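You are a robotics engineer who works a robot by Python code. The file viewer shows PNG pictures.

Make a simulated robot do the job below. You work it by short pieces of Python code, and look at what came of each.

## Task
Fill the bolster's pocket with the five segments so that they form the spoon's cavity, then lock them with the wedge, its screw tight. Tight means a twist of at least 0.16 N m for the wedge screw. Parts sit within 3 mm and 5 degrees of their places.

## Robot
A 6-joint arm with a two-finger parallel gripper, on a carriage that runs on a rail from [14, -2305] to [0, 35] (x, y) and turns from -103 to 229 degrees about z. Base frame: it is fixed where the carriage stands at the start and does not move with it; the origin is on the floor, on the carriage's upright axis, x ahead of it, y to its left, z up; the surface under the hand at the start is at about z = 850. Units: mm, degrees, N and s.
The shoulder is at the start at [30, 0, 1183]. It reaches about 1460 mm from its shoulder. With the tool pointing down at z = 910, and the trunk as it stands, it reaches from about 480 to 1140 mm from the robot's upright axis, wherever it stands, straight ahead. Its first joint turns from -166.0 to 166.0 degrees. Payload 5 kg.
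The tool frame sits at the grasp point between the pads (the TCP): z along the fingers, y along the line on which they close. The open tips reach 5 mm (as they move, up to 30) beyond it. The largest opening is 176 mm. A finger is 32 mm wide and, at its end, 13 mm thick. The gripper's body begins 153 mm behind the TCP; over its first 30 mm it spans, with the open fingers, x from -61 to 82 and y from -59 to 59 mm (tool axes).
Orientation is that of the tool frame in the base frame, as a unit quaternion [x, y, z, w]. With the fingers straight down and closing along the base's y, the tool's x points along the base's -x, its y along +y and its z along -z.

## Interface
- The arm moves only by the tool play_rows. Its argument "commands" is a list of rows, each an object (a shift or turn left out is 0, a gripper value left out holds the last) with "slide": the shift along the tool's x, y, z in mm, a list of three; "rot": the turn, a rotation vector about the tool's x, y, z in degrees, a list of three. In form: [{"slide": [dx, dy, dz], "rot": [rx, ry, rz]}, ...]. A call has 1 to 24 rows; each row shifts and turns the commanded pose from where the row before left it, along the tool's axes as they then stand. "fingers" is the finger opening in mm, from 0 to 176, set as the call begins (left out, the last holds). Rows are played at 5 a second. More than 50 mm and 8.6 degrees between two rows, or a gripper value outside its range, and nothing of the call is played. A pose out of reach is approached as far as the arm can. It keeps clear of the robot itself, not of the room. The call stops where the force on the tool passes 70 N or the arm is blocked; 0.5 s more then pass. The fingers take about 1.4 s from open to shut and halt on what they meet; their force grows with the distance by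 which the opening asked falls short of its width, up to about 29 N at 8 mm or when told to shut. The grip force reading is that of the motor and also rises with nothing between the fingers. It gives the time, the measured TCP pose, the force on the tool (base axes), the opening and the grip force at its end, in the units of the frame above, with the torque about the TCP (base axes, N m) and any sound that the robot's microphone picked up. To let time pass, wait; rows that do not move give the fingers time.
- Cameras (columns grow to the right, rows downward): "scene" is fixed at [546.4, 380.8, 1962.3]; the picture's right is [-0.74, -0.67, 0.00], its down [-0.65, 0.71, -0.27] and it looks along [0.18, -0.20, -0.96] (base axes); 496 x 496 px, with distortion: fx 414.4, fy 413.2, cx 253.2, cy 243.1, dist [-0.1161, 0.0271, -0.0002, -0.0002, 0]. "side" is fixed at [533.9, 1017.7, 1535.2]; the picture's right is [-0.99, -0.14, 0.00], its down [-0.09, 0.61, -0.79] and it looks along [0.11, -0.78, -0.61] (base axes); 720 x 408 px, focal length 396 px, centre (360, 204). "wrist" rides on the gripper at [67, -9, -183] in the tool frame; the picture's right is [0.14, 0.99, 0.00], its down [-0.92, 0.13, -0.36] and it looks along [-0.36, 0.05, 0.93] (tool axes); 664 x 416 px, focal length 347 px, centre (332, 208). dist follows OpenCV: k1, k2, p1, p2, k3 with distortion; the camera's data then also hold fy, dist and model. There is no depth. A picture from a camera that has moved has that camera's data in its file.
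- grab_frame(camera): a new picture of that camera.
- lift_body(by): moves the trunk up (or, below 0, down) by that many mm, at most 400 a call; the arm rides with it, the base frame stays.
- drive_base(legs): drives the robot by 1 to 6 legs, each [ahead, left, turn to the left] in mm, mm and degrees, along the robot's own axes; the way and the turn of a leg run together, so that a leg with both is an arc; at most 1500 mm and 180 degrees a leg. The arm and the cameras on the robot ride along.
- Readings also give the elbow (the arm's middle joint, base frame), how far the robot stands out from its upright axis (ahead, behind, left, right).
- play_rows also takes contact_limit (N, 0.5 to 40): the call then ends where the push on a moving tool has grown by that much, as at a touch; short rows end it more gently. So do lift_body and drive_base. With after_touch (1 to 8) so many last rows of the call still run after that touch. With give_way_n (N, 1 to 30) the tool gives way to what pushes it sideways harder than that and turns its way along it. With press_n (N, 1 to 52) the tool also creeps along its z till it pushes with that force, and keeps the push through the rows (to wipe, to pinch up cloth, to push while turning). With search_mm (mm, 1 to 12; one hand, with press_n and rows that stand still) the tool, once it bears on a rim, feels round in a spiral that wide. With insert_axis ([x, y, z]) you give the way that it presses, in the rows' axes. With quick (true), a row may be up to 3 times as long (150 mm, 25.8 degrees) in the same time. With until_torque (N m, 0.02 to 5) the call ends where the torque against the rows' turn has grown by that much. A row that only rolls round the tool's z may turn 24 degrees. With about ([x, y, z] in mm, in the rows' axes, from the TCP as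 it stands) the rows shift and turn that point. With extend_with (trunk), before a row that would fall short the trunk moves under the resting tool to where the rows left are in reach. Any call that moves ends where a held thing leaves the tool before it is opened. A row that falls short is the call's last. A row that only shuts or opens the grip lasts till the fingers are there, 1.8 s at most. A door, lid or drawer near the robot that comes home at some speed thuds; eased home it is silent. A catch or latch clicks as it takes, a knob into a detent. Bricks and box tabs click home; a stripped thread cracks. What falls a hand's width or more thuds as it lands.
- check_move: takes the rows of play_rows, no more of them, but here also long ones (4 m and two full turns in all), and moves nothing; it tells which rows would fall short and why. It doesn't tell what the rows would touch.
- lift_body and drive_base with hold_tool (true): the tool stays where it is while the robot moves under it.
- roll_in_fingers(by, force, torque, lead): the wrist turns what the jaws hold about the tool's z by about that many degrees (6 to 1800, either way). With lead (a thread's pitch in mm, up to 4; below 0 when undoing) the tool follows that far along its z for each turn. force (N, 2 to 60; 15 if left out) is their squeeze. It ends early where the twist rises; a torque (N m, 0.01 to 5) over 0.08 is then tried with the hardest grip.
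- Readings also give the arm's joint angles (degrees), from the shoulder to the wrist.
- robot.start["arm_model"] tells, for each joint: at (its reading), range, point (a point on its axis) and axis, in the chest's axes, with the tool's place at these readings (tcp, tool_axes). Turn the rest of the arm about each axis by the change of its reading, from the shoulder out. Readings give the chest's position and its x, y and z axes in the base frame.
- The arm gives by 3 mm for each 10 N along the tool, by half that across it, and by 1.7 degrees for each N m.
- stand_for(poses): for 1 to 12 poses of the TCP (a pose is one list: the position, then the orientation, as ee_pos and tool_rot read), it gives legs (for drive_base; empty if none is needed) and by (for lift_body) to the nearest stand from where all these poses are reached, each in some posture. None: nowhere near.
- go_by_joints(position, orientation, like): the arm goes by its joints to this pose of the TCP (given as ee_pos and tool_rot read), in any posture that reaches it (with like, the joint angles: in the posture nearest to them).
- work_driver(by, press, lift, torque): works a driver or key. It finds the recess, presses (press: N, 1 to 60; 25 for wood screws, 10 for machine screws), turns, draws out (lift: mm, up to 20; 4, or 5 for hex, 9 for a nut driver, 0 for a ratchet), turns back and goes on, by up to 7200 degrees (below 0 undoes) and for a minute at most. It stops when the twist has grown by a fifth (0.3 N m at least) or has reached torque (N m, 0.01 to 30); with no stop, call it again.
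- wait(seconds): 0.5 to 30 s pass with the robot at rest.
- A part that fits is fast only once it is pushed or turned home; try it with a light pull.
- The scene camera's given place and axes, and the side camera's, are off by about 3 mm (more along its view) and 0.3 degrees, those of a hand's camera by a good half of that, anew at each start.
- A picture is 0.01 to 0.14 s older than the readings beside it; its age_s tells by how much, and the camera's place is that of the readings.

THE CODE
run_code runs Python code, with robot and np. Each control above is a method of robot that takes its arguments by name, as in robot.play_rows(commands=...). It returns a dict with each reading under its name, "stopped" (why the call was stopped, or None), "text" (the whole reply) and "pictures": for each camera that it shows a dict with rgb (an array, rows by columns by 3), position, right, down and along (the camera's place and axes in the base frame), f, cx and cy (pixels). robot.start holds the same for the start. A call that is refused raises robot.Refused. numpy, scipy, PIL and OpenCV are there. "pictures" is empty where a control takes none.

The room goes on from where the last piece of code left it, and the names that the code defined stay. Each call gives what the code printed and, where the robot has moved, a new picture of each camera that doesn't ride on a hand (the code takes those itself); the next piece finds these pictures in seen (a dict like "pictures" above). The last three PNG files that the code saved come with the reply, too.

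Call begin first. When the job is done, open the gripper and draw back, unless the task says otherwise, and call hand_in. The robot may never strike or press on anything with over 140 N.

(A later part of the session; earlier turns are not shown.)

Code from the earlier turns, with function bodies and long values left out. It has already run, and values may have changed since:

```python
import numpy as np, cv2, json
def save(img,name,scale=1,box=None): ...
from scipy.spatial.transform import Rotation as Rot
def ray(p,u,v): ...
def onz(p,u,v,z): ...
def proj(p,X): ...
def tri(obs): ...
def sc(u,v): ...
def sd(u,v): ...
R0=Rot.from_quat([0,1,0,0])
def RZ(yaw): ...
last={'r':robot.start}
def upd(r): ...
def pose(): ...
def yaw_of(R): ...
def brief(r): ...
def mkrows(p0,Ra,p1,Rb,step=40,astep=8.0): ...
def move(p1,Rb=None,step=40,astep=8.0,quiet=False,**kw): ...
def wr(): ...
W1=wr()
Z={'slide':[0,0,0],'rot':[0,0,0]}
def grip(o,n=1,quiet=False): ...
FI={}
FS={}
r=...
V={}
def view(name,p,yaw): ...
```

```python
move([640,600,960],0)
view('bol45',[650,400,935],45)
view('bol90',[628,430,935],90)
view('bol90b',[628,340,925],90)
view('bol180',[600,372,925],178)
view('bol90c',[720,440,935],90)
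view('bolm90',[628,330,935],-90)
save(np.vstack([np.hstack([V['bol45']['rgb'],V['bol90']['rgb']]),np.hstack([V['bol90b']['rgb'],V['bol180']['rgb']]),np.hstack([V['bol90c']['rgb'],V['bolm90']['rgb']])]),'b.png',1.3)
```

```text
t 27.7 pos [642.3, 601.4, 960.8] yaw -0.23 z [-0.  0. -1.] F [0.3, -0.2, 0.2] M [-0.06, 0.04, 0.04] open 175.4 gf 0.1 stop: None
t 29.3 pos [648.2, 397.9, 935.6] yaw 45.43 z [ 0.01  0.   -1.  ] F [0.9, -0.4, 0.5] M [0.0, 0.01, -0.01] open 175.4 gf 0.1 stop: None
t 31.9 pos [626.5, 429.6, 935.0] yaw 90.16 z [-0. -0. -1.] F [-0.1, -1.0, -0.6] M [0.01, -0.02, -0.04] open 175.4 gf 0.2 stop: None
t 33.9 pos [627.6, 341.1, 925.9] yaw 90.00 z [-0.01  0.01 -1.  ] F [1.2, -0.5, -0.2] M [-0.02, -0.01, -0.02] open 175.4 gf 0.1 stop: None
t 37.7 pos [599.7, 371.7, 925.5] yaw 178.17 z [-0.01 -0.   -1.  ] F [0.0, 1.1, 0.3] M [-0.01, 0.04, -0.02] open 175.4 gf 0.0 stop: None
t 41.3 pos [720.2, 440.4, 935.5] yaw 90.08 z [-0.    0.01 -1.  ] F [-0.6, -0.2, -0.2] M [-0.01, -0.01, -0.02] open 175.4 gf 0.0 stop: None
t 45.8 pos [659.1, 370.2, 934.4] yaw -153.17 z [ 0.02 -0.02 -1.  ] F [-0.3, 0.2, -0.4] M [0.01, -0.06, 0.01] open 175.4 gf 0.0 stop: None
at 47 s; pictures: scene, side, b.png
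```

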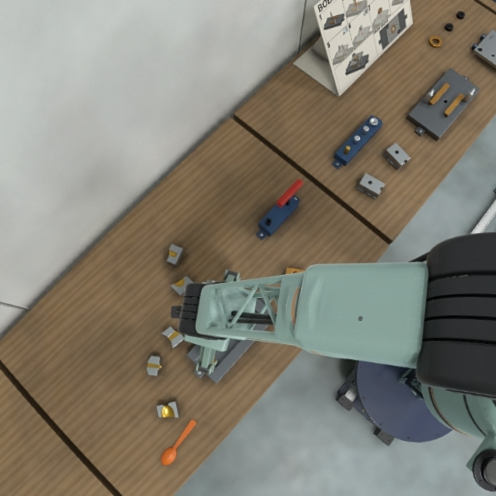

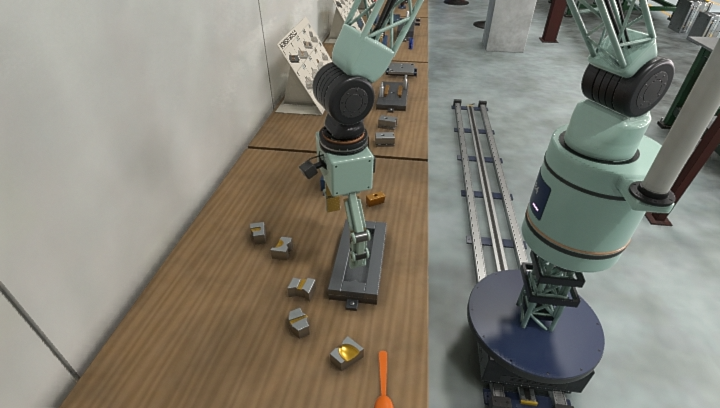

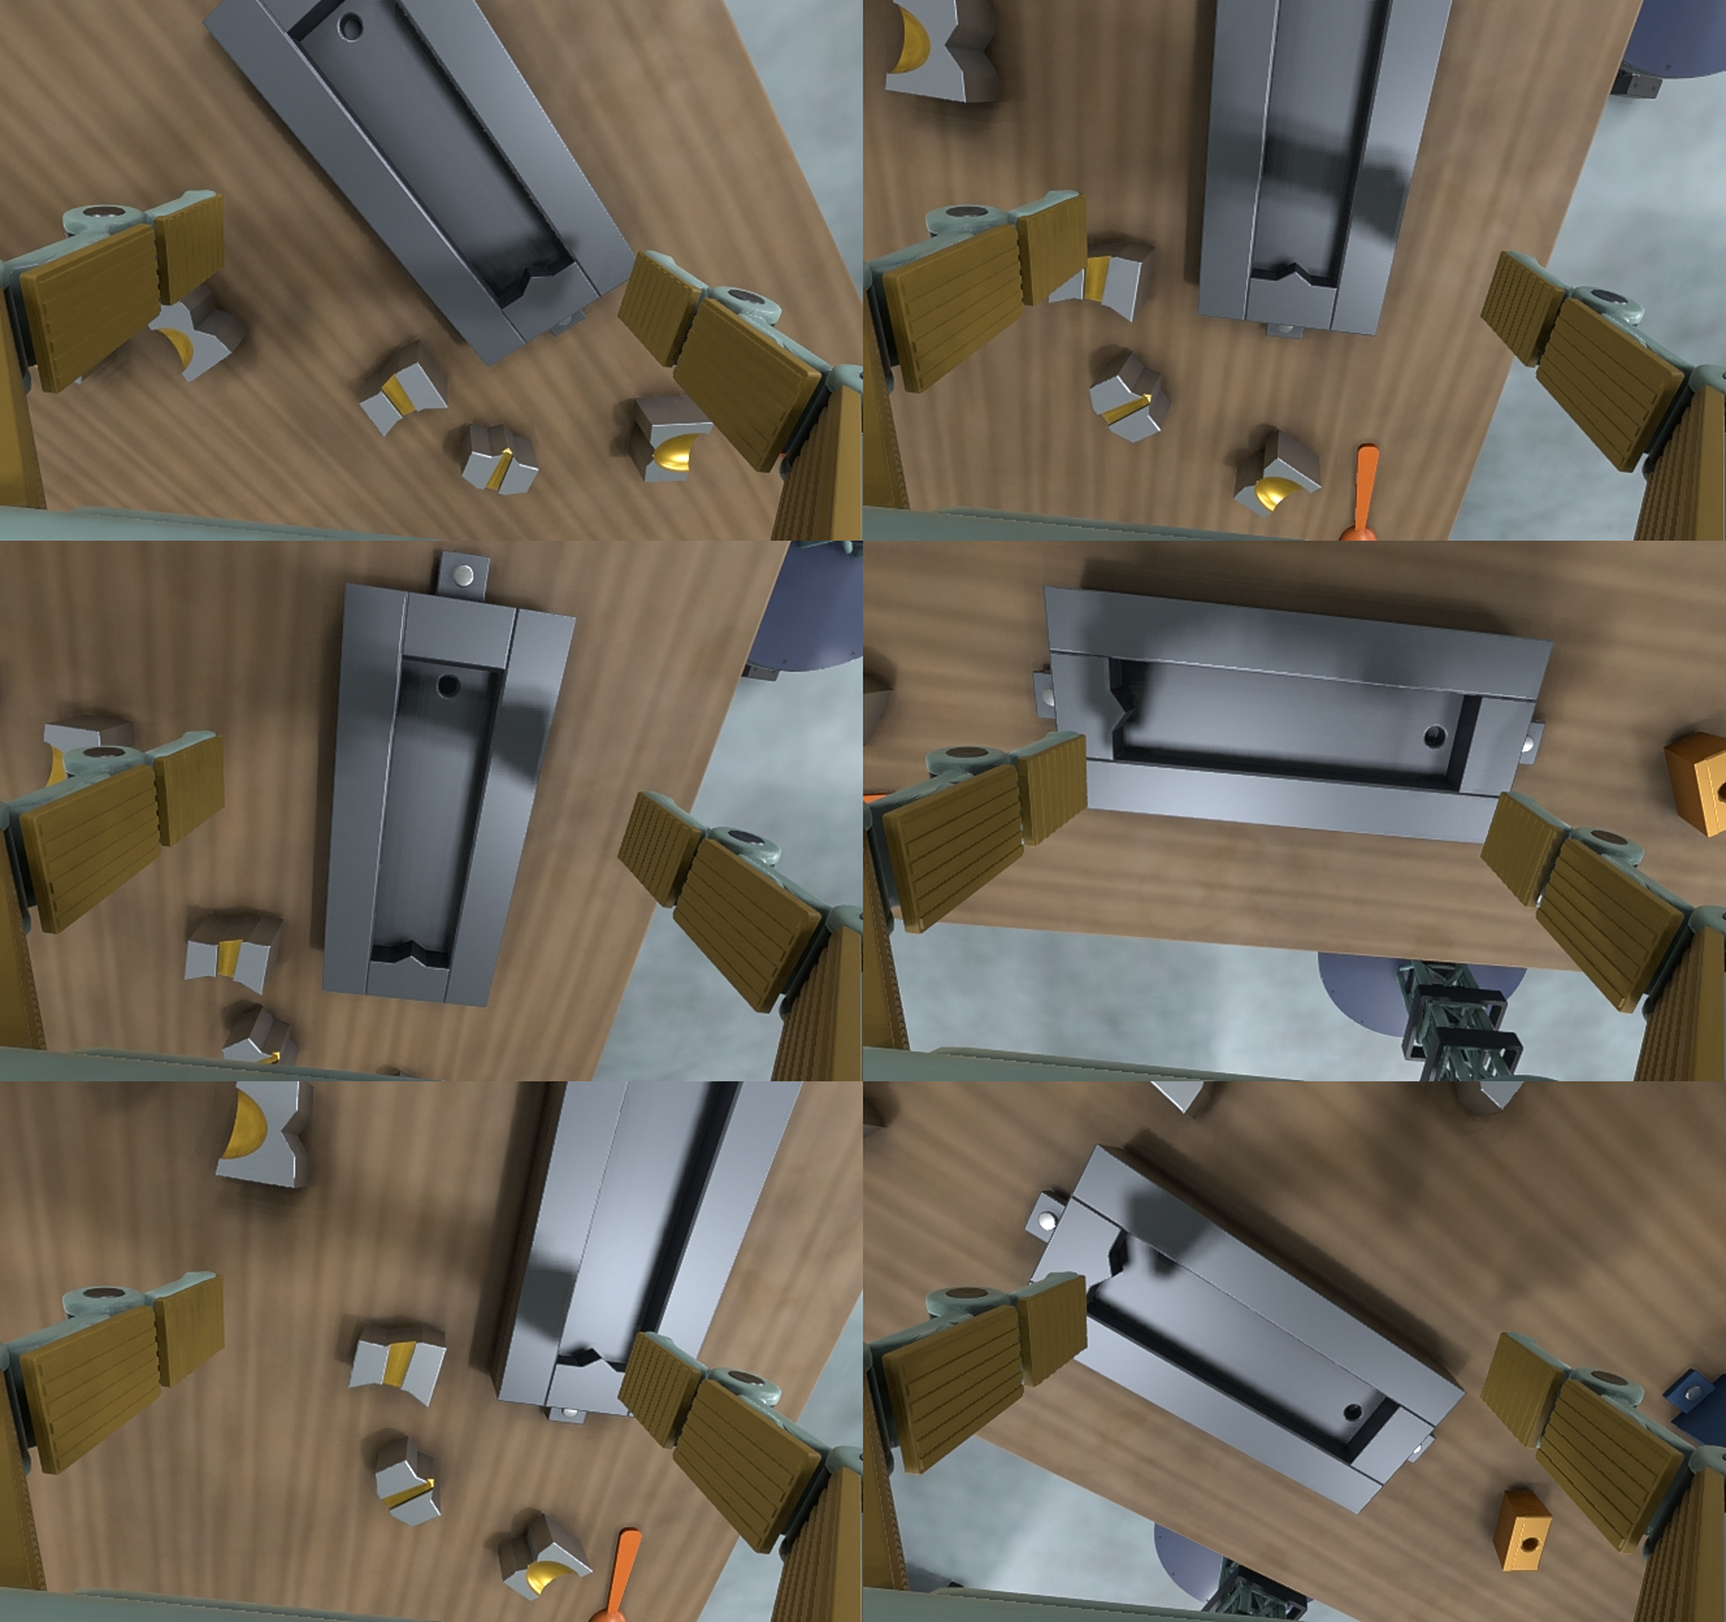

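```python
def yaw_unw():
    r=last['r']; j=r['joint angles']; y=yaw_of(pose()[1]); g=-(j[0]+j[6])+r['robot x, y, heading'][2]
    return y+360*round((g-y)/360)
def rows_to(p1,yaw,step=40,astep=8.0,tiltR=None):
    p0,Ra=pose(); y0=yaw_unw()
    T0=Ra*RZ(y0).inv(); T1=tiltR if tiltR is not None else Rot.identity()
    d=np.array(p1,float)-p0
    dT=(T1*T0.inv()).as_rotvec()
    n=int(max(1,np.ceil(np.linalg.norm(d)/step),np.ceil((abs(yaw-y0)+np.degrees(np.linalg.norm(dT)))/astep)))
    rows=[];R=Ra
    for i in range(1,n+1):
        Rn=Rot.from_rotvec(dT*i/n)*T0*RZ(y0+(yaw-y0)*i/n)
        rows.append({'slide':[float(v) for v in R.inv().apply(d/n)],'rot':[float(v) for v in np.degrees((R.inv()*Rn).as_rotvec())]})
        R=Rn
    return rows
def move(p1,yaw=None,step=40,astep=8.0,quiet=False,tiltR=None,**kw):
    if yaw is None: yaw=yaw_unw()
    az=np.degrees(np.arctan2(p1[1],p1[0]))
    assert az-170<yaw<az+170,(az,yaw)
    rows=rows_to(p1,yaw,step,astep,tiltR)
    for i in range(0,len(rows),24):
        r=upd(robot.play_rows(commands=rows[i:i+24],**kw))
        if r['stopped']: break
    if not quiet or r['stopped']: brief(r)
    return r
print(last['r']['joint angles'],yaw_unw())
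move([660,370,960],170)
view('bolm90',[628,330,935],-90)
save(V['bolm90']['rgb'],'a.png',2)
k=1.3
def g(n,u,v,ox=0,oy=0): return (V[n],(u-ox)/k-0.5,(v-oy)/k-0.5)
def h(n,u,v): return (V[n],u/2-0.5,v/2-0.5)
V['W1']=W1
pts={'c(+x,+y)':[h('W1',907,370),g('bol45',491,365),g('bol90',1200,314,863),g('bol90b',323,990,0,541),g('bol90c',498,1400,0,1082),g('bol180',1045,587,863,541)],
'c(-x,+y)':[h('W1',970,130),h('bol0',1099,100),g('bol90',1376,335,863),g('bol90b',485,1006,0,541)],
'c(-x,-y)':[h('W1',404,46),g('bol90b',576,618,0,541),g('wedge0',698,108)],
'c(+x,-y)':[h('W1',403,305),g('bol90b',346,584,0,541),g('bol180',1553,642,863,541),g('bol45',205,22)],
'hole':[h('W1',505,195),h('bol0',453,190),g('bol45',350,26),g('bol90b',449,686,0,541),g('bol180',1435,737,863,541)]}
for n,o in pts.items(): print(n,*tri(o))
```

```text
[-31.2, 40.1, 0.0, 109.7, -3.3, 29.9, -172.6] 206.71523975351033
t 48.3 pos [661.1, 369.9, 958.7] yaw 169.90 z [-0.   -0.01 -1.  ] F [0.6, 1.2, -1.2] M [-0.07, 0.02, 0.02] open 175.4 gf 0.0 stop: None
t 55.7 pos [627.3, 328.6, 937.0] yaw -90.57 z [ 0.    0.01 -1.  ] F [0.4, 0.1, 0.1] M [0.02, 0.04, 0.01] open 175.4 gf 0.1 stop: None
c(+x,+y) [675.15 489.48 882.86] [1.36, 2.22, 1.36, 1.82, 1.53, 2.06]
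c(-x,+y) [570.59 487.5  885.72] [2.09, 2.74, 1.68, 1.82]
c(-x,-y) [571.66 257.39 889.18] [0.92, 1.55, 0.83]
c(+x,-y) [676.43 256.03 881.45] [2.07, 2.27, 1.34, 1.53]
hole [623.26 295.59 863.9 ] [1.97, 1.15, 1.8, 1.74, 1.53]
at 57 s; pictures: scene, side, a.png
```

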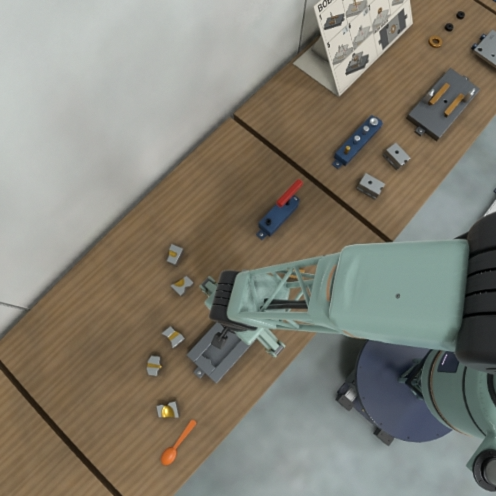

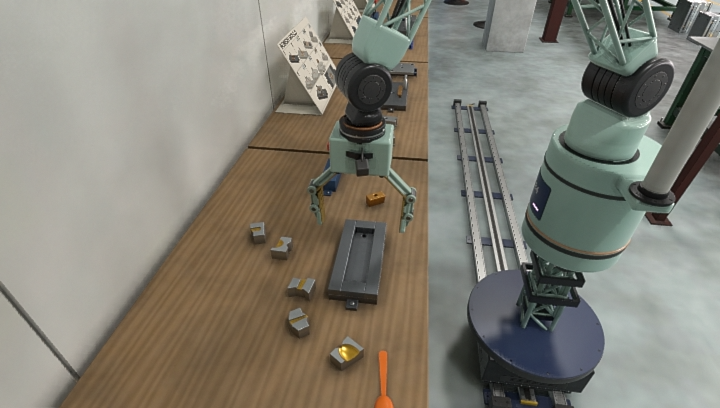

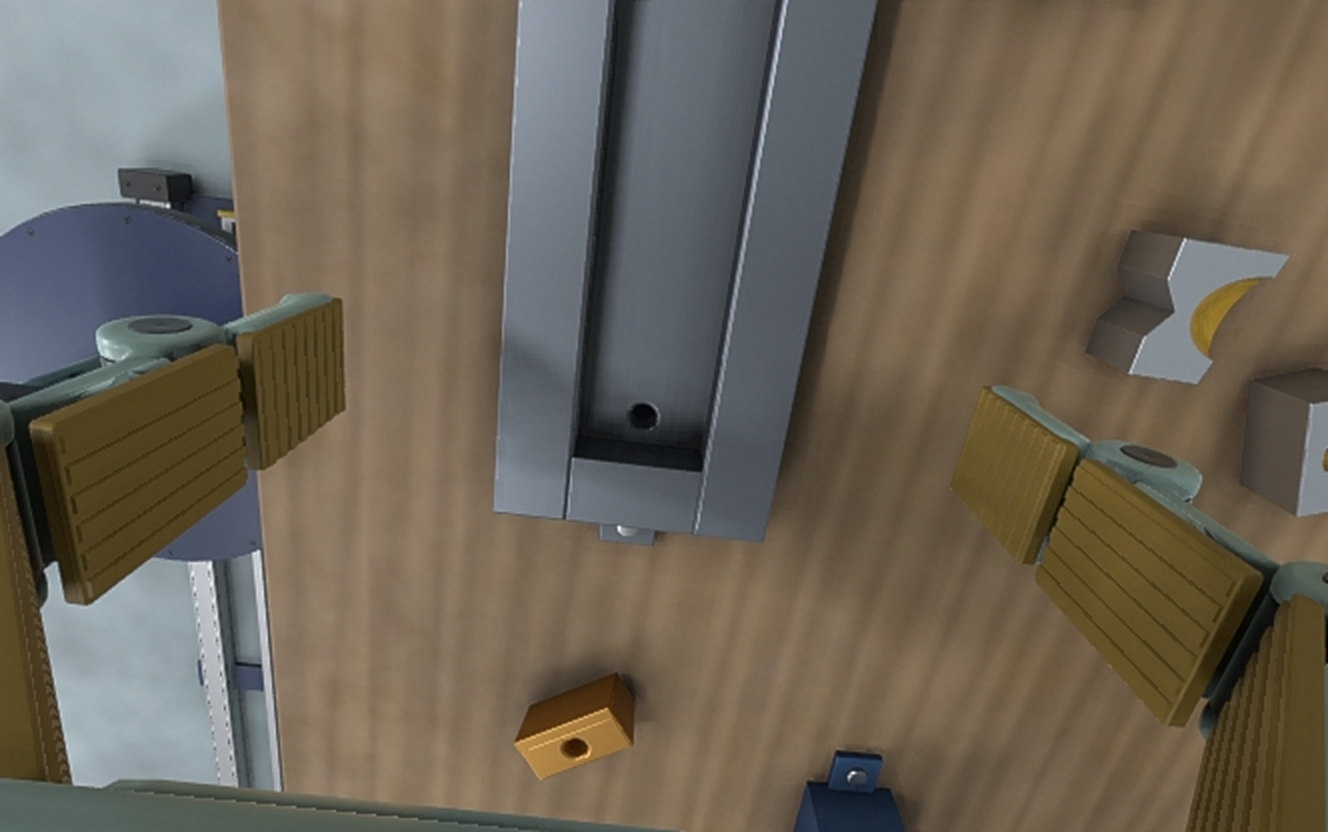

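```python
from scipy.optimize import least_squares
pts['c(-x,-y)']+= [h('bolm90',495,512),g('bol180',0,0)][:1]
pts['c(+x,-y)']+= [h('bolm90',764,541)]
pts['hole']+=[h('bolm90',643,416)]
pts['rivet-y']=[h('W1',391,177),g('wedge0',622,202),g('bol90b',463,575,0,541),h('bolm90',625,529)][:3]
pts['rivet+y']=[h('W1',945,254),g('E0',1071,1244,863,1082),g('bol90c',570,1412,0,1082)]
pts['wedgehole']=[h('W1',111,114),g('wedge0',428,159),h('bolm90',574,747)]
def corr(p,c):
    Rc=np.stack([p['right'],p['down'],p['along']],1)
    U,_,Vt=np.linalg.svd(Rc);Rc=U@Vt
    Rn=Rc@Rot.from_rotvec(np.radians(c[3:6])).as_matrix()
    q=dict(p); q['position']=np.array(p['position'])+Rc@c[:3]; q['right'],q['down'],q['along']=Rn.T
    if len(c)>6: q['f']=p['f']*(1+c[6]/100)
    return q
names=list(pts)
X0=np.array([tri(pts[n])[0] for n in names])
def res(x):
    c=x[:6];X=x[6:].reshape(-1,3);o=[]
    for n,Xi in zip(names,X):
        for p,u,v in pts[n]:
            o+=list((proj(corr(p,c),Xi)[0]-[u,v])/0.5)
    o+=list(c[:3]/2.0)+list(c[3:]/0.2)
    return np.array(o)
s=least_squares(res,np.r_[np.zeros(6),X0.ravel()],loss='soft_l1')
print(s.x[:6]); 
for n,X in zip(names,s.x[6:].reshape(-1,3)): print(n,X,[np.round(proj(corr(p,s.x[:6]),X)[0]-[u,v],1).tolist() for p,u,v in pts[n]])
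print(np.sqrt(np.diag(np.linalg.inv(s.jac.T@s.jac)))[:9])
CAL=s.x[:6].copy()
```

```text
[-1.82  2.16  0.85  0.05  0.65  0.15]
c(+x,+y) [673.96 488.48 886.42] [[-0.9, -1.3], [-2.8, -0.2], [-0.0, 0.4], [0.1, -1.0], [1.3, 0.6], [-0.6, -0.4]]
c(-x,+y) [571.17 487.47 888.63] [[0.4, 0.2], [-4.6, 0.1], [0.1, 0.8], [0.6, -0.0]]
c(-x,-y) [572.58 259.46 889.53] [[0.3, -0.6], [-0.7, -0.2], [0.1, -0.1], [0.0, 0.3]]
c(+x,-y) [674.88 260.23 889.68] [[0.9, -0.2], [1.0, -0.1], [-0.0, -0.1], [-2.9, 0.6], [-0.2, 0.1]]
hole [623.35 298.37 872.07] [[0.9, -1.0], [-2.8, -0.9], [-0.1, 1.2], [-0.3, 0.0], [0.0, -0.1], [0.1, 0.1]]
rivet-y [623.88 247.16 868.71] [[0.1, -0.1], [-0.2, 1.1], [0.5, 0.1]]
rivet+y [622.67 500.54 865.81] [[-0.5, -0.2], [0.1, 0.3], [0.3, 0.2]]
wedgehole [613.57 139.83 881.73] [[0.5, -0.7], [-0.0, -0.1], [1.5, 0.7]]
[0.78 1.04 2.18 0.12 0.16 0.08 0.39 1.12 3.06]
at 57 s; pictures: none, as the robot has not moved
```

```python
def ortho(p,x0,x1,y0,y1,z,s=0.25,c=None):
    # picture: right = +y, down = +x
    q=corr(p,CAL if c is None else c)
    ys=np.arange(y0,y1,s);xs=np.arange(x0,x1,s)
    Y,X=np.meshgrid(ys,xs)
    uv=proj(q,np.stack([X.ravel(),Y.ravel(),np.full(X.size,z)],1)).astype(np.float32)
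    return cv2.remap(p['rgb'],uv[:,0].reshape(X.shape),uv[:,1].reshape(X.shape),cv2.INTER_CUBIC)
move([625,345,935],90)
T=[]
def snap():
    r=upd(robot.wait(seconds=0.5)); p=wr(); p['tcp']=pose(); p['j']=r['joint angles']; return p
T.append(snap())
seq=[(0,1,0)]*3+[(0,-1,0)]*3+[(1,0,0)]*3+[(-1,0,0)]*3+[(0,0,0)]
for d in seq:
    robot.play_rows(commands=[{'slide':list(d),'rot':[0,0,0]}]); T.append(snap())
def shift(a,b):
    a=cv2.cvtColor(a,cv2.COLOR_RGB2GRAY).astype(np.float32);b=cv2.cvtColor(b,cv2.COLOR_RGB2GRAY).astype(np.float32)
    M=np.eye(2,3,dtype=np.float32)
    cc,M=cv2.findTransformECC(a,b,M,cv2.MOTION_TRANSLATION,(3,100,1e-6),None,5)
    return M[:,2]
o0=ortho(T[0],560,690,250,400,888)
for d,p in zip([None]+seq,T):
    o=ortho(p,560,690,250,400,888)
    print(d,p['tcp'][0],np.round(p['tcp'][1].apply([0,0,1])*57.3,2)[:2],p['j'],'ortho shift (y,x) mm',shift(o0,o)*0.25)
```

```text
t 61.7 pos [623.8, 345.6, 934.9] yaw 90.32 z [ 0.  0. -1.] F [-0.4, 0.8, -0.2] M [-0.03, 0.0, -0.01] open 175.4 gf 0.1 stop: None
None [624.2 345.3 934.7] [-0.16  0.  ] [-30.2, 38.0, 0.0, 115.1, -0.1, 26.9, -59.8] ortho shift (y,x) mm [-0. -0.]
(0, 1, 0) [623.5 345.3 934.6] [-0.16  0.  ] [-30.2, 38.0, 0.0, 115.2, -0.1, 26.9, -59.7] ortho shift (y,x) mm [ 0.15 -0.62]
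(0, 1, 0) [622.  345.  934.4] [-0.16  0.  ] [-30.3, 38.0, 0.0, 115.4, -0.1, 26.7, -59.7] ortho shift (y,x) mm [0.33 0.17]
(0, 1, 0) [622.1 346.1 934.9] [-0.16  0.  ] [-30.3, 37.9, 0.0, 115.5, -0.1, 26.7, -59.6] ortho shift (y,x) mm [ 0.3  -0.22]
(0, -1, 0) [623.7 343.8 935. ] [-0.16  0.  ] [-30.2, 38.0, 0.0, 115.4, -0.1, 26.8, -59.7] ortho shift (y,x) mm [1.29 0.34]
(0, -1, 0) [623.  345.9 934.5] [-0.16  0.  ] [-30.3, 38.0, 0.0, 115.3, -0.1, 26.8, -59.7] ortho shift (y,x) mm [ 0.11 -0.02]
(0, -1, 0) [625.1 346.3 934.1] [-0.16  0.  ] [-30.2, 38.1, 0.0, 115.1, -0.1, 26.9, -59.7] ortho shift (y,x) mm [-0.5  -0.33]
(1, 0, 0) [623.7 344.7 935.6] [-0.16  0.  ] [-30.1, 38.0, 0.0, 115.2, -0.1, 26.9, -59.8] ortho shift (y,x) mm [-0.21 -0.06]
(1, 0, 0) [624.5 343.6 934.4] [-0.16  0.  ] [-30.0, 38.0, 0.0, 115.3, -0.1, 26.8, -59.9] ortho shift (y,x) mm [ 0.9  -0.75]
(1, 0, 0) [624.5 343.6 934.3] [-0.16  0.  ] [-30.0, 38.0, 0.0, 115.3, -0.1, 26.8, -59.9] ortho shift (y,x) mm [ 0.89 -0.73]
(-1, 0, 0) [624.5 343.6 934.3] [-0.16  0.  ] [-30.0, 38.0, 0.0, 115.3, -0.1, 26.8, -59.9] ortho shift (y,x) mm [ 0.89 -0.72]
(-1, 0, 0) [623.8 344.8 934.6] [-0.16  0.  ] [-30.1, 38.0, 0.0, 115.2, -0.1, 26.9, -59.8] ortho shift (y,x) mm [ 0.42 -0.43]
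(-1, 0, 0) [624.3 345.  935.9] [-0.16  0.  ] [-30.2, 38.0, 0.0, 115.1, -0.1, 27.0, -59.7] ortho shift (y,x) mm [0.51 0.39]
(0, 0, 0) [624.3 345.  935.9] [-0.16  0.  ] [-30.2, 38.0, 0.0, 115.1, -0.1, 27.0, -59.7] ortho shift (y,x) mm [0.51 0.37]
at 74 s; pictures: scene, side
```

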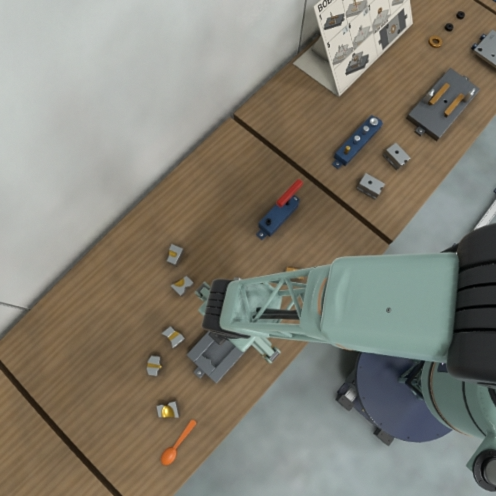

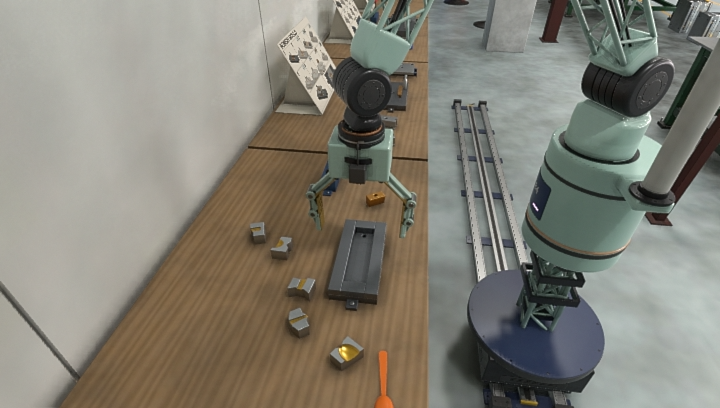

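```python
AM=robot.start['arm_model']
def fk(j,chest=np.array([0.1,0.2,1183.3])):
    p=np.array(AM['tcp'],float); R=np.array(AM['tool_axes'],float).T
    for i in range(6,-1,-1):
        ax=np.array(AM['axis'][i],float)
        if np.linalg.norm(ax)<0.5: continue
        ax/=np.linalg.norm(ax)
        Q=Rot.from_rotvec(ax*np.radians(j[i]-AM['at'][i])).as_matrix(); o=np.array(AM['point'][i])
        p=o+Q@(p-o); R=Q@R
    return p+chest,Rot.from_matrix(R)
cum=np.zeros(3)
for d,p in zip([(0,0,0)]+seq,T):
    cum=cum+np.array([-d[1],-d[0],0])
    q=dict(T[0]);q['rgb']=p['rgb']
    sh=shift(o0,ortho(q,560,690,250,400,888))*0.25
    f,R=fk(p['j'])
    print('cmd',cum[:2],'true(x,y)',-sh[::-1],'tcp',p['tcp'][0]-T[0]['tcp'][0],'cam',p['position']-T[0]['position'],'fk',f,np.round(R.apply([0,0,1])*57.3,2)[:2],np.round(p['along']*57.3,2))
```

```text
cmd [0. 0.] true(x,y) [0. 0.] tcp [0. 0. 0.] cam [0. 0. 0.] fk [625.16 346.13 935.32] [ 0.02 -0.04] [ -2.95  20.52 -53.42]
cmd [-1.  0.] true(x,y) [-0.7   0.01] tcp [-0.7  0.  -0.1] cam [-1.   0.5  0.6] fk [624.05 345.49 934.88] [-0.07 -0.09] [ -3.01  20.44 -53.44]
cmd [-2.  0.] true(x,y) [-2.09  0.08] tcp [-2.2 -0.3 -0.3] cam [-1.9  0.6  0.8] fk [622.24 345.82 934.  ] [-0.07 -0.09] [ -2.96  20.48 -53.43]
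cmd [-3.  0.] true(x,y) [-3.45  0.11] tcp [-2.1  0.8  0.2] cam [-3.4  0.7  0. ] fk [621.51 345.39 934.76] [-0.07 -0.09] [ -3.    20.45 -53.44]
cmd [-2.  0.] true(x,y) [-2.    0.06] tcp [-0.5 -1.5  0.3] cam [-1.8  1.3  0.6] fk [622.34 344.49 934.  ] [-0.15 -0.14] [ -2.91  20.53 -53.42]
cmd [-1.  0.] true(x,y) [-1.29  0.67] tcp [-1.2  0.6 -0.2] cam [-1.5  1.3  0.6] fk [622.85 346.17 934.44] [-0.07 -0.09] [ -2.91  20.4  -53.47]
cmd [0. 0.] true(x,y) [0.1  0.58] tcp [ 0.9  1.  -0.6] cam [-0.4  0.4 -0.2] fk [624.78 345.91 934.11] [-0.07 -0.09] [ -2.92  20.44 -53.45]
cmd [ 0. -1.] true(x,y) [ 0.03 -0.69] tcp [-0.5 -0.6  0.9] cam [-0.2 -0.7  0.6] fk [624.65 344.45 934.88] [-0.07 -0.09] [ -2.89  20.47 -53.44]
cmd [ 0. -2.] true(x,y) [ 0.01 -1.99] tcp [ 0.3 -1.7 -0.3] cam [-0.8 -0.9  0.6] fk [624.65 343.06 934.44] [-0.07 -0.09] [ -2.93  20.48 -53.44]
cmd [ 0. -3.] true(x,y) [ 0.   -1.99] tcp [ 0.3 -1.7 -0.4] cam [-0.8 -0.9  0.5] fk [624.65 343.06 934.44] [-0.07 -0.09] [ -2.93  20.47 -53.44]
cmd [ 0. -2.] true(x,y) [-0.01 -1.99] tcp [ 0.3 -1.7 -0.4] cam [-0.8 -0.9  0.5] fk [624.65 343.06 934.44] [-0.07 -0.09] [ -2.93  20.47 -53.44]
cmd [ 0. -1.] true(x,y) [ 0.07 -0.68] tcp [-0.4 -0.5 -0.1] cam [-0.5  0.1  1.1] fk [624.65 344.45 934.88] [-0.07 -0.09] [ -2.91  20.44 -53.45]
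cmd [0. 0.] true(x,y) [0.05 0.52] tcp [ 0.1 -0.3  1.2] cam [0.7 1.5 1.5] fk [624.65 345.84 935.32] [-0.07 -0.09] [ -3.    20.42 -53.45]
cmd [0. 0.] true(x,y) [0.09 0.54] tcp [ 0.1 -0.3  1.2] cam [0.7 1.5 1.5] fk [624.65 345.84 935.32] [-0.07 -0.09] [ -3.    20.43 -53.45]
at 74 s; pictures: none, as the robot has not moved
```

```python
def grid(img,x0,y0,s,step=10):
    img=np.ascontiguousarray(img.copy())
    H,W=img.shape[:2]
    for y in range(int(np.ceil(y0/step))*step,int(y0+W*s)+1,step):
        u=int(round((y-y0)/s)); cv2.line(img,(u,0),(u,8),(255,255,0),1); cv2.putText(img,str(y),(u-12,20),0,0.35,(255,255,0),1)
    for x in range(int(np.ceil(x0/step))*step,int(x0+H*s)+1,step):
        v=int(round((x-x0)/s)); cv2.line(img,(0,v),(8,v),(255,255,0),1); cv2.putText(img,str(x),(10,v+4),0,0.35,(255,255,0),1)
    return img
def og(p,xc,yc,z,hx=40,hy=40,s=0.16): return grid(ortho(p,xc-hx,xc+hx,yc-hy,yc+hy,z,s),xc-hx,yc-hy,s)
cs={'B':(815,368),'E':(615,620),'D':(720,565),'C':(735,478),'A':(888,322),'wedge':(613,140)}
ims=[og(V[n+'0'],*c,881) for n,c in cs.items()]
save(np.vstack([np.hstack(ims[:3]),np.hstack(ims[3:])]),'a.png')
save(np.vstack([og(V['bol0'],623,374,888,55,125,0.16),og(V['bol90b'],623,374,888,55,125,0.16)]),'b.png')
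```

```text
at 74 s; pictures: a.png, b.png
```

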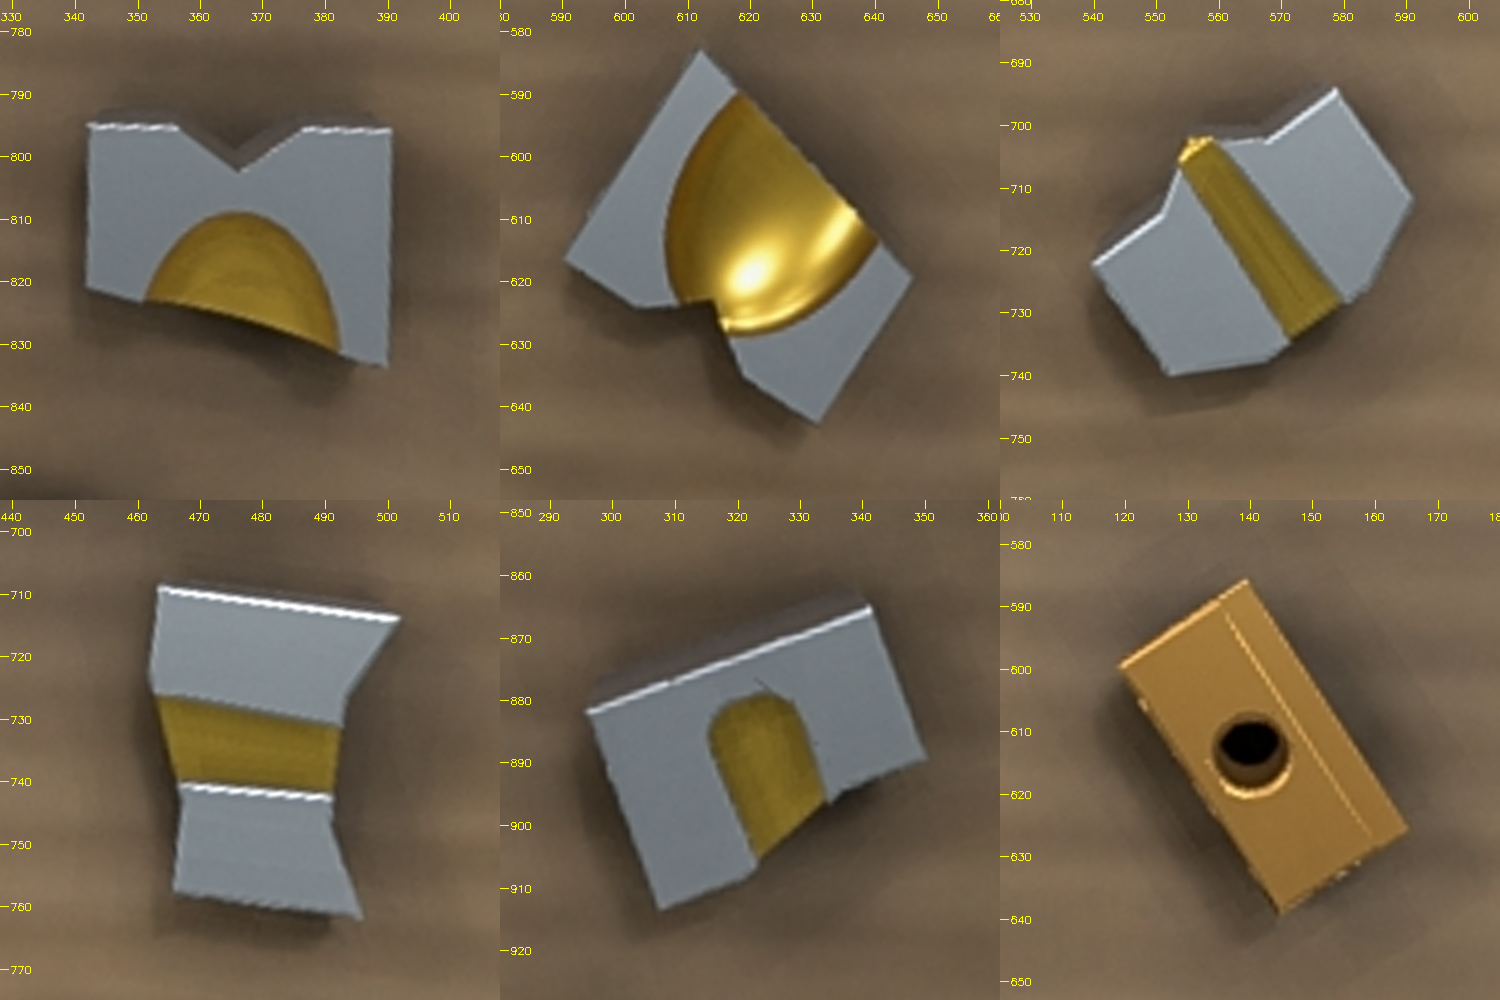

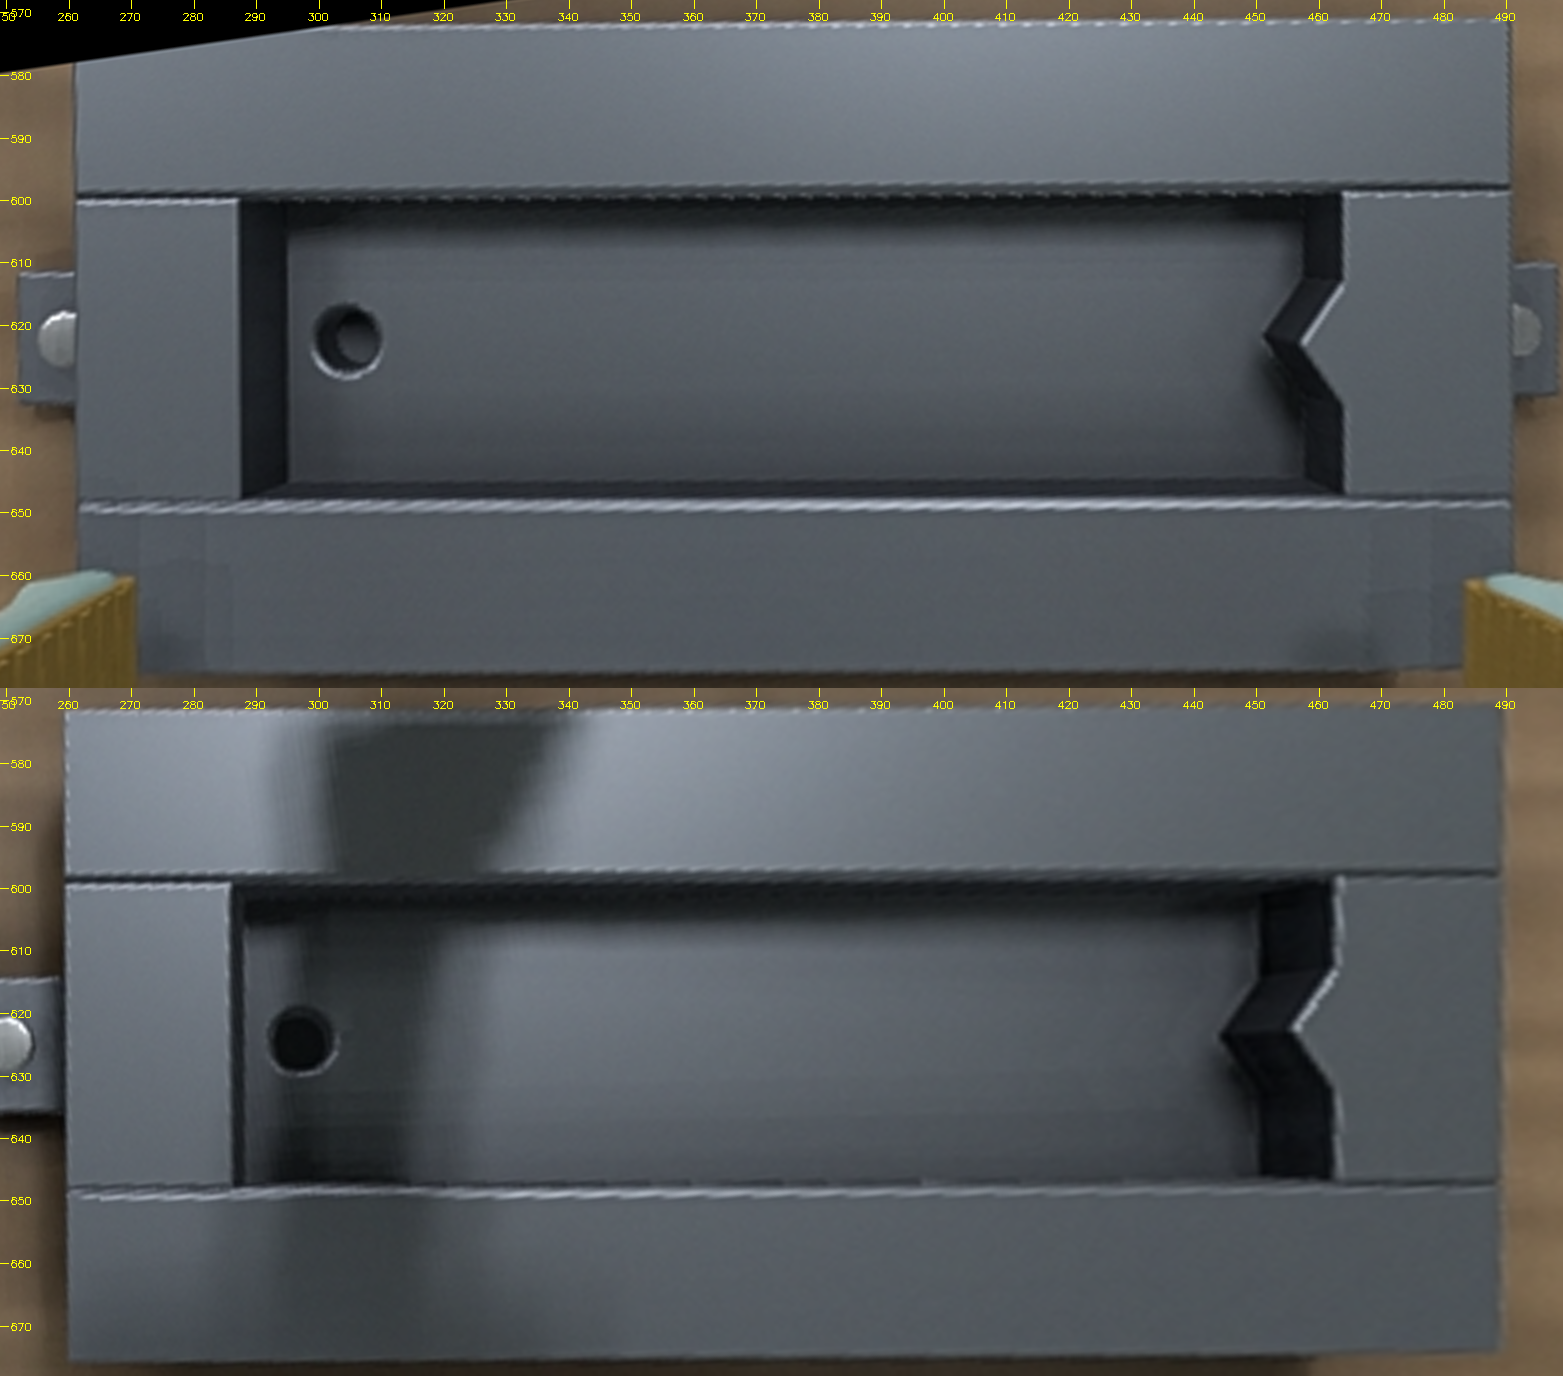

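```python
def est(r=None):
    r=r or last['r']
    p,R=fk(r['joint angles'],np.array(r['chest position']))
    return 0.5*(p+np.array(r['ee_pos'])),R
CMD={}
def resync(g=1.0):
    p,R=est()
    if g>=1 or not CMD: CMD['p'],CMD['R']=p,R
    else:
        CMD['p']=CMD['p']+g*(p-CMD['p']); CMD['R']=Rot.from_rotvec(g*(R*CMD['R'].inv()).as_rotvec())*CMD['R']
def pose(): return CMD['p'].copy(),CMD['R']
def brief(r):
    p,R=est(r); z=R.apply([0,0,1])
    print('t',r['time_s'],'est',p,'rd',r['ee_pos'],'yaw %.2f'%yaw_of(R),'tilt',np.round(z[:2]*57.3,2),'F',r.get('mean force',r['ft_force']),'M',r['moment'],'open',r['opening'],'gf',r['finger_force'],'stop:',r['stopped'], r.get('sound',''))
def play(rows,**kw):
    r=upd(robot.play_rows(commands=rows,**kw))
    if r['stopped'] or any(k in kw for k in ('press_n','give_way_n','search_mm')): resync()
    else:
        for w in rows:
            CMD['p']=CMD['p']+CMD['R'].apply(w['slide']); CMD['R']=CMD['R']*Rot.from_rotvec(np.radians(w['rot']))
    return r
def move(p1,yaw=None,step=40,astep=8.0,quiet=False,tiltR=None,sync=0.4,**kw):
    if yaw is None: yaw=yaw_unw()
    az=np.degrees(np.arctan2(p1[1],p1[0]))
    assert az-170<yaw<az+170,(az,yaw)
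    rows=rows_to(p1,yaw,step,astep,tiltR)
    for i in range(0,len(rows),24):
        r=play(rows[i:i+24],**kw)
        if r['stopped']: break
    if not r['stopped'] and sync:
        r=upd(robot.wait(seconds=0.5))
        if np.linalg.norm(r.get('mean force',r['ft_force'])[:2])<2: resync(sync)
    if not quiet or r['stopped']: brief(r)
    return r
def snap():
    r=upd(robot.wait(seconds=0.5)); p=wr(); p['tcp']=est(); p['j']=r['joint angles']; p['r']=r; return p
def view(name,p,yaw):
    move(p,yaw); V[name]=snap(); return V[name]
resync()
grip(52)
move([623.2,370,932],90.25)
move([623.2,370,926],90.25)
V['t1']=snap(); save(V['t1']['rgb'],'a.png',2)
r=move([623.2,370,905],90.25,step=1,contact_limit=4,sync=0)
print(r['text'])
r=upd(robot.wait(seconds=0.5)); brief(r)
```

```text
t 75.8 est [624.53 345.42 935.61] rd [624.4, 345.0, 935.9] yaw 89.98 tilt [-0.07 -0.09] F [0.2, 0.11, 0.12] M [-0.04, 0.02, 0.01] open 51.5 gf 0.1 stop: None 
t 77.0 est [622.83 370.09 931.07] rd [622.8, 370.0, 931.5] yaw 89.98 tilt [-0.06 -0.1 ] F [-0.07, 0.13, 0.19] M [0.03, -0.01, 0.03] open 51.5 gf 0.0 stop: None 
t 78.1 est [623.21 370.79 925.53] rd [623.1, 371.1, 925.3] yaw 90.48 tilt [-0.06 -0.09] F [0.09, -0.09, -0.25] M [0.0, -0.01, 0.03] open 51.5 gf 0.0 stop: None 
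t 81.7 est [623.27 370.11 914.05] rd [623.5, 369.9, 914.2] yaw 90.58 tilt [-0.06 -0.09] F [-0.7, -0.1, -0.1] M [0.0, -0.02, 0.01] open 51.5 gf 0.1 stop: stopped in row 13: the force on the tool changed by as much as was asked; the commanded pose now lies on the row's line, as far along as the tool got 
time_s: 81.7
ee_pos: [623.5, 369.9, 914.2]
tool_rot: [0.71, -0.704, 0.0, 0.001]
ft_force: [-0.7, -0.1, -0.1]
moment: [0.0, -0.02, 0.01]
opening: 51.5
finger_force: 0.1
joint angles: [-32.0, 40.2, 0.0, 113.9, -0.1, 26.0, -58.5]
elbow: [412.9, 237.7, 1648.6]
joints allow a turn about the tool's z of: [230.0, -110.0]
trunk travel left (down, up): [-150.0, 200.0]
robot x, y, heading: [0.6, -1.6, -0.2]
stands out: [695.0, 247.0, 438.0, 2536.0]
chest position: [0.1, 0.2, 1183.3]
chest axes: [[1.0, 0.0, 0.0], [0.0, 1.0, 0.0], [0.0, 0.0, 1.0]]
stopped in row 13: the force on the tool changed by as much as was asked; the commanded pose now lies on the row's line, as far along as the tool got
t 82.2 est [623.27 370.11 914.05] rd [623.5, 369.9, 914.2] yaw 90.48 tilt [-0.06 -0.09] F [-0.22, 0.16, 0.23] M [-0.02, 0.0, -0.01] open 51.5 gf 0.1 stop: None
at 82 s; pictures: scene, side, a.png
```

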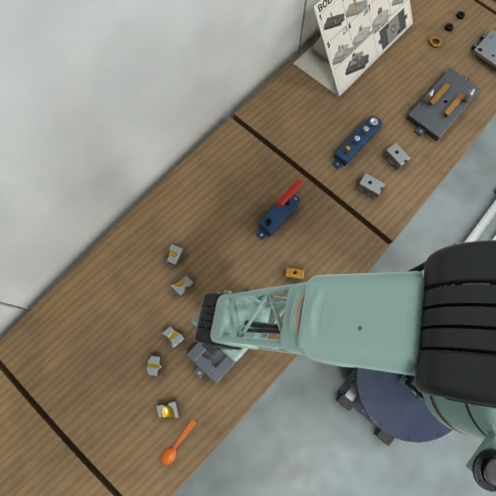

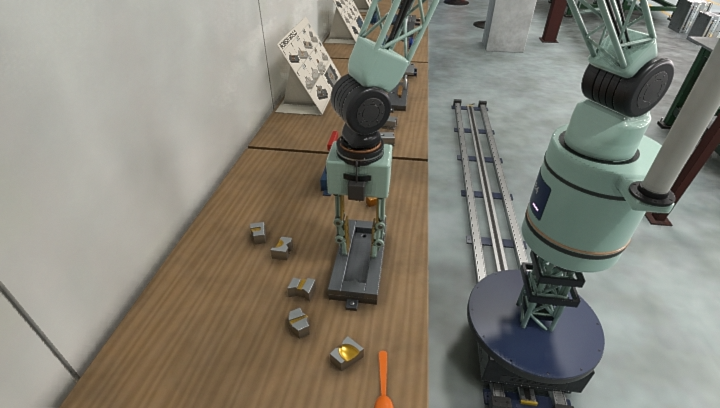

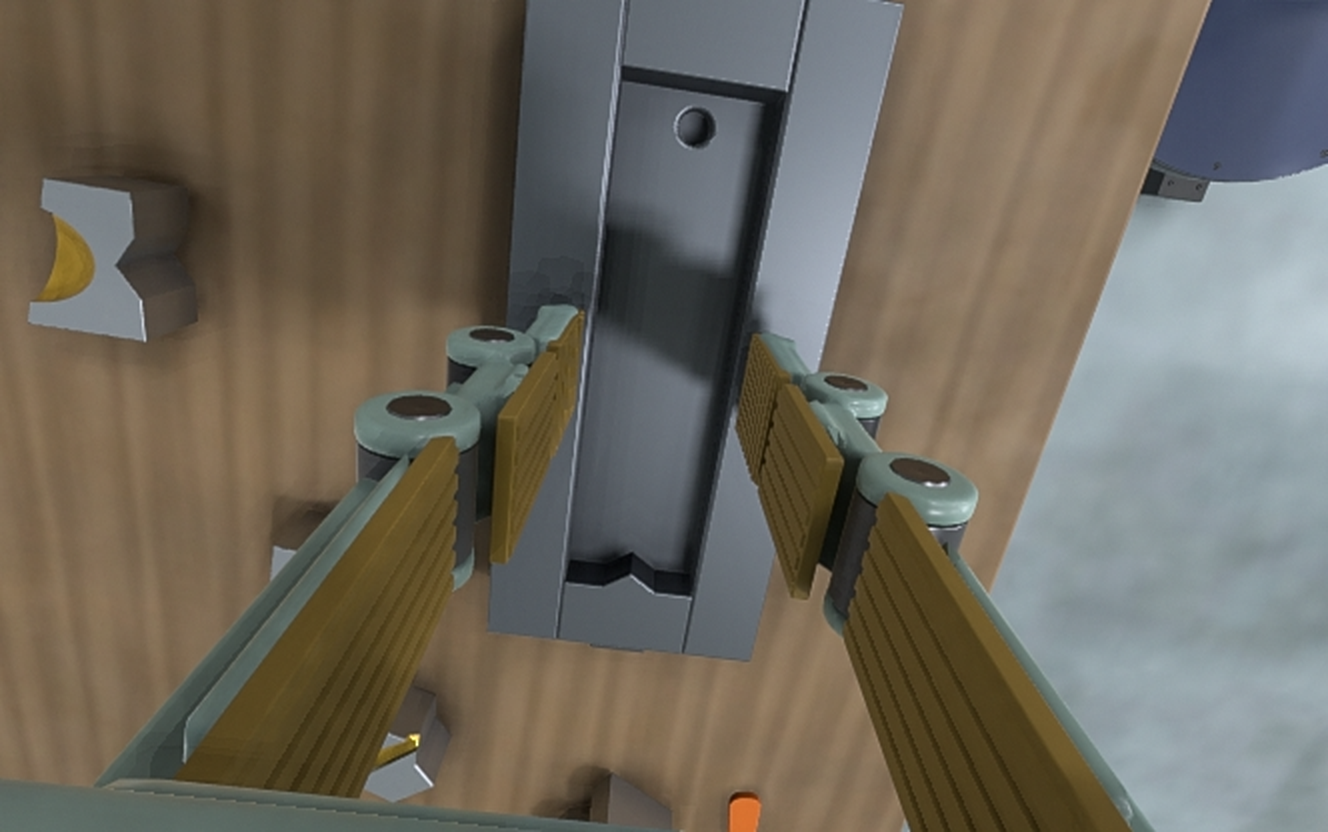

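```python
def stepz(dz,**kw):
    return play([{'slide':[0,0,-dz],'rot':[0,0,0]},Z,Z,Z],**kw)
for i in range(4):
    r=stepz(-1); brief(r); print(CMD['p'])
    if r['mean force'][2]>6: break
V['t2']=snap(); save(V['t2']['rgb'],'a.png',4,(230,120,450,290))
move([623.2,370,935],90.25)
```

```text
t 83.1 est [623.22 370.11 914.  ] rd [623.5, 369.9, 914.1] yaw 90.58 tilt [-0.06 -0.09] F [-0.58, 0.04, 2.37] M [0.04, -0.03, 0.0] open 51.5 gf 0.1 stop: None 
[623.27 370.11 913.05]
t 84.0 est [623.17 370.06 914.  ] rd [623.5, 369.9, 914.1] yaw 90.58 tilt [-0.06 -0.09] F [0.01, -0.29, 5.58] M [0.01, 0.02, -0.01] open 51.5 gf 0.1 stop: None 
[623.27 370.1  912.05]
t 84.9 est [623.17 370.06 913.95] rd [623.5, 369.9, 914.0] yaw 90.58 tilt [-0.06 -0.09] F [-0.56, -0.52, 8.16] M [0.04, -0.04, -0.01] open 51.5 gf 0.0 stop: None 
[623.27 370.1  911.05]
t 86.6 est [622.95 369.32 934.75] rd [623.4, 368.7, 935.2] yaw 90.08 tilt [-0.06 -0.1 ] F [0.16, -0.1, 0.27] M [0.02, 0.03, 0.0] open 51.5 gf 0.0 stop: None
at 87 s; pictures: scene, side, a.png
```

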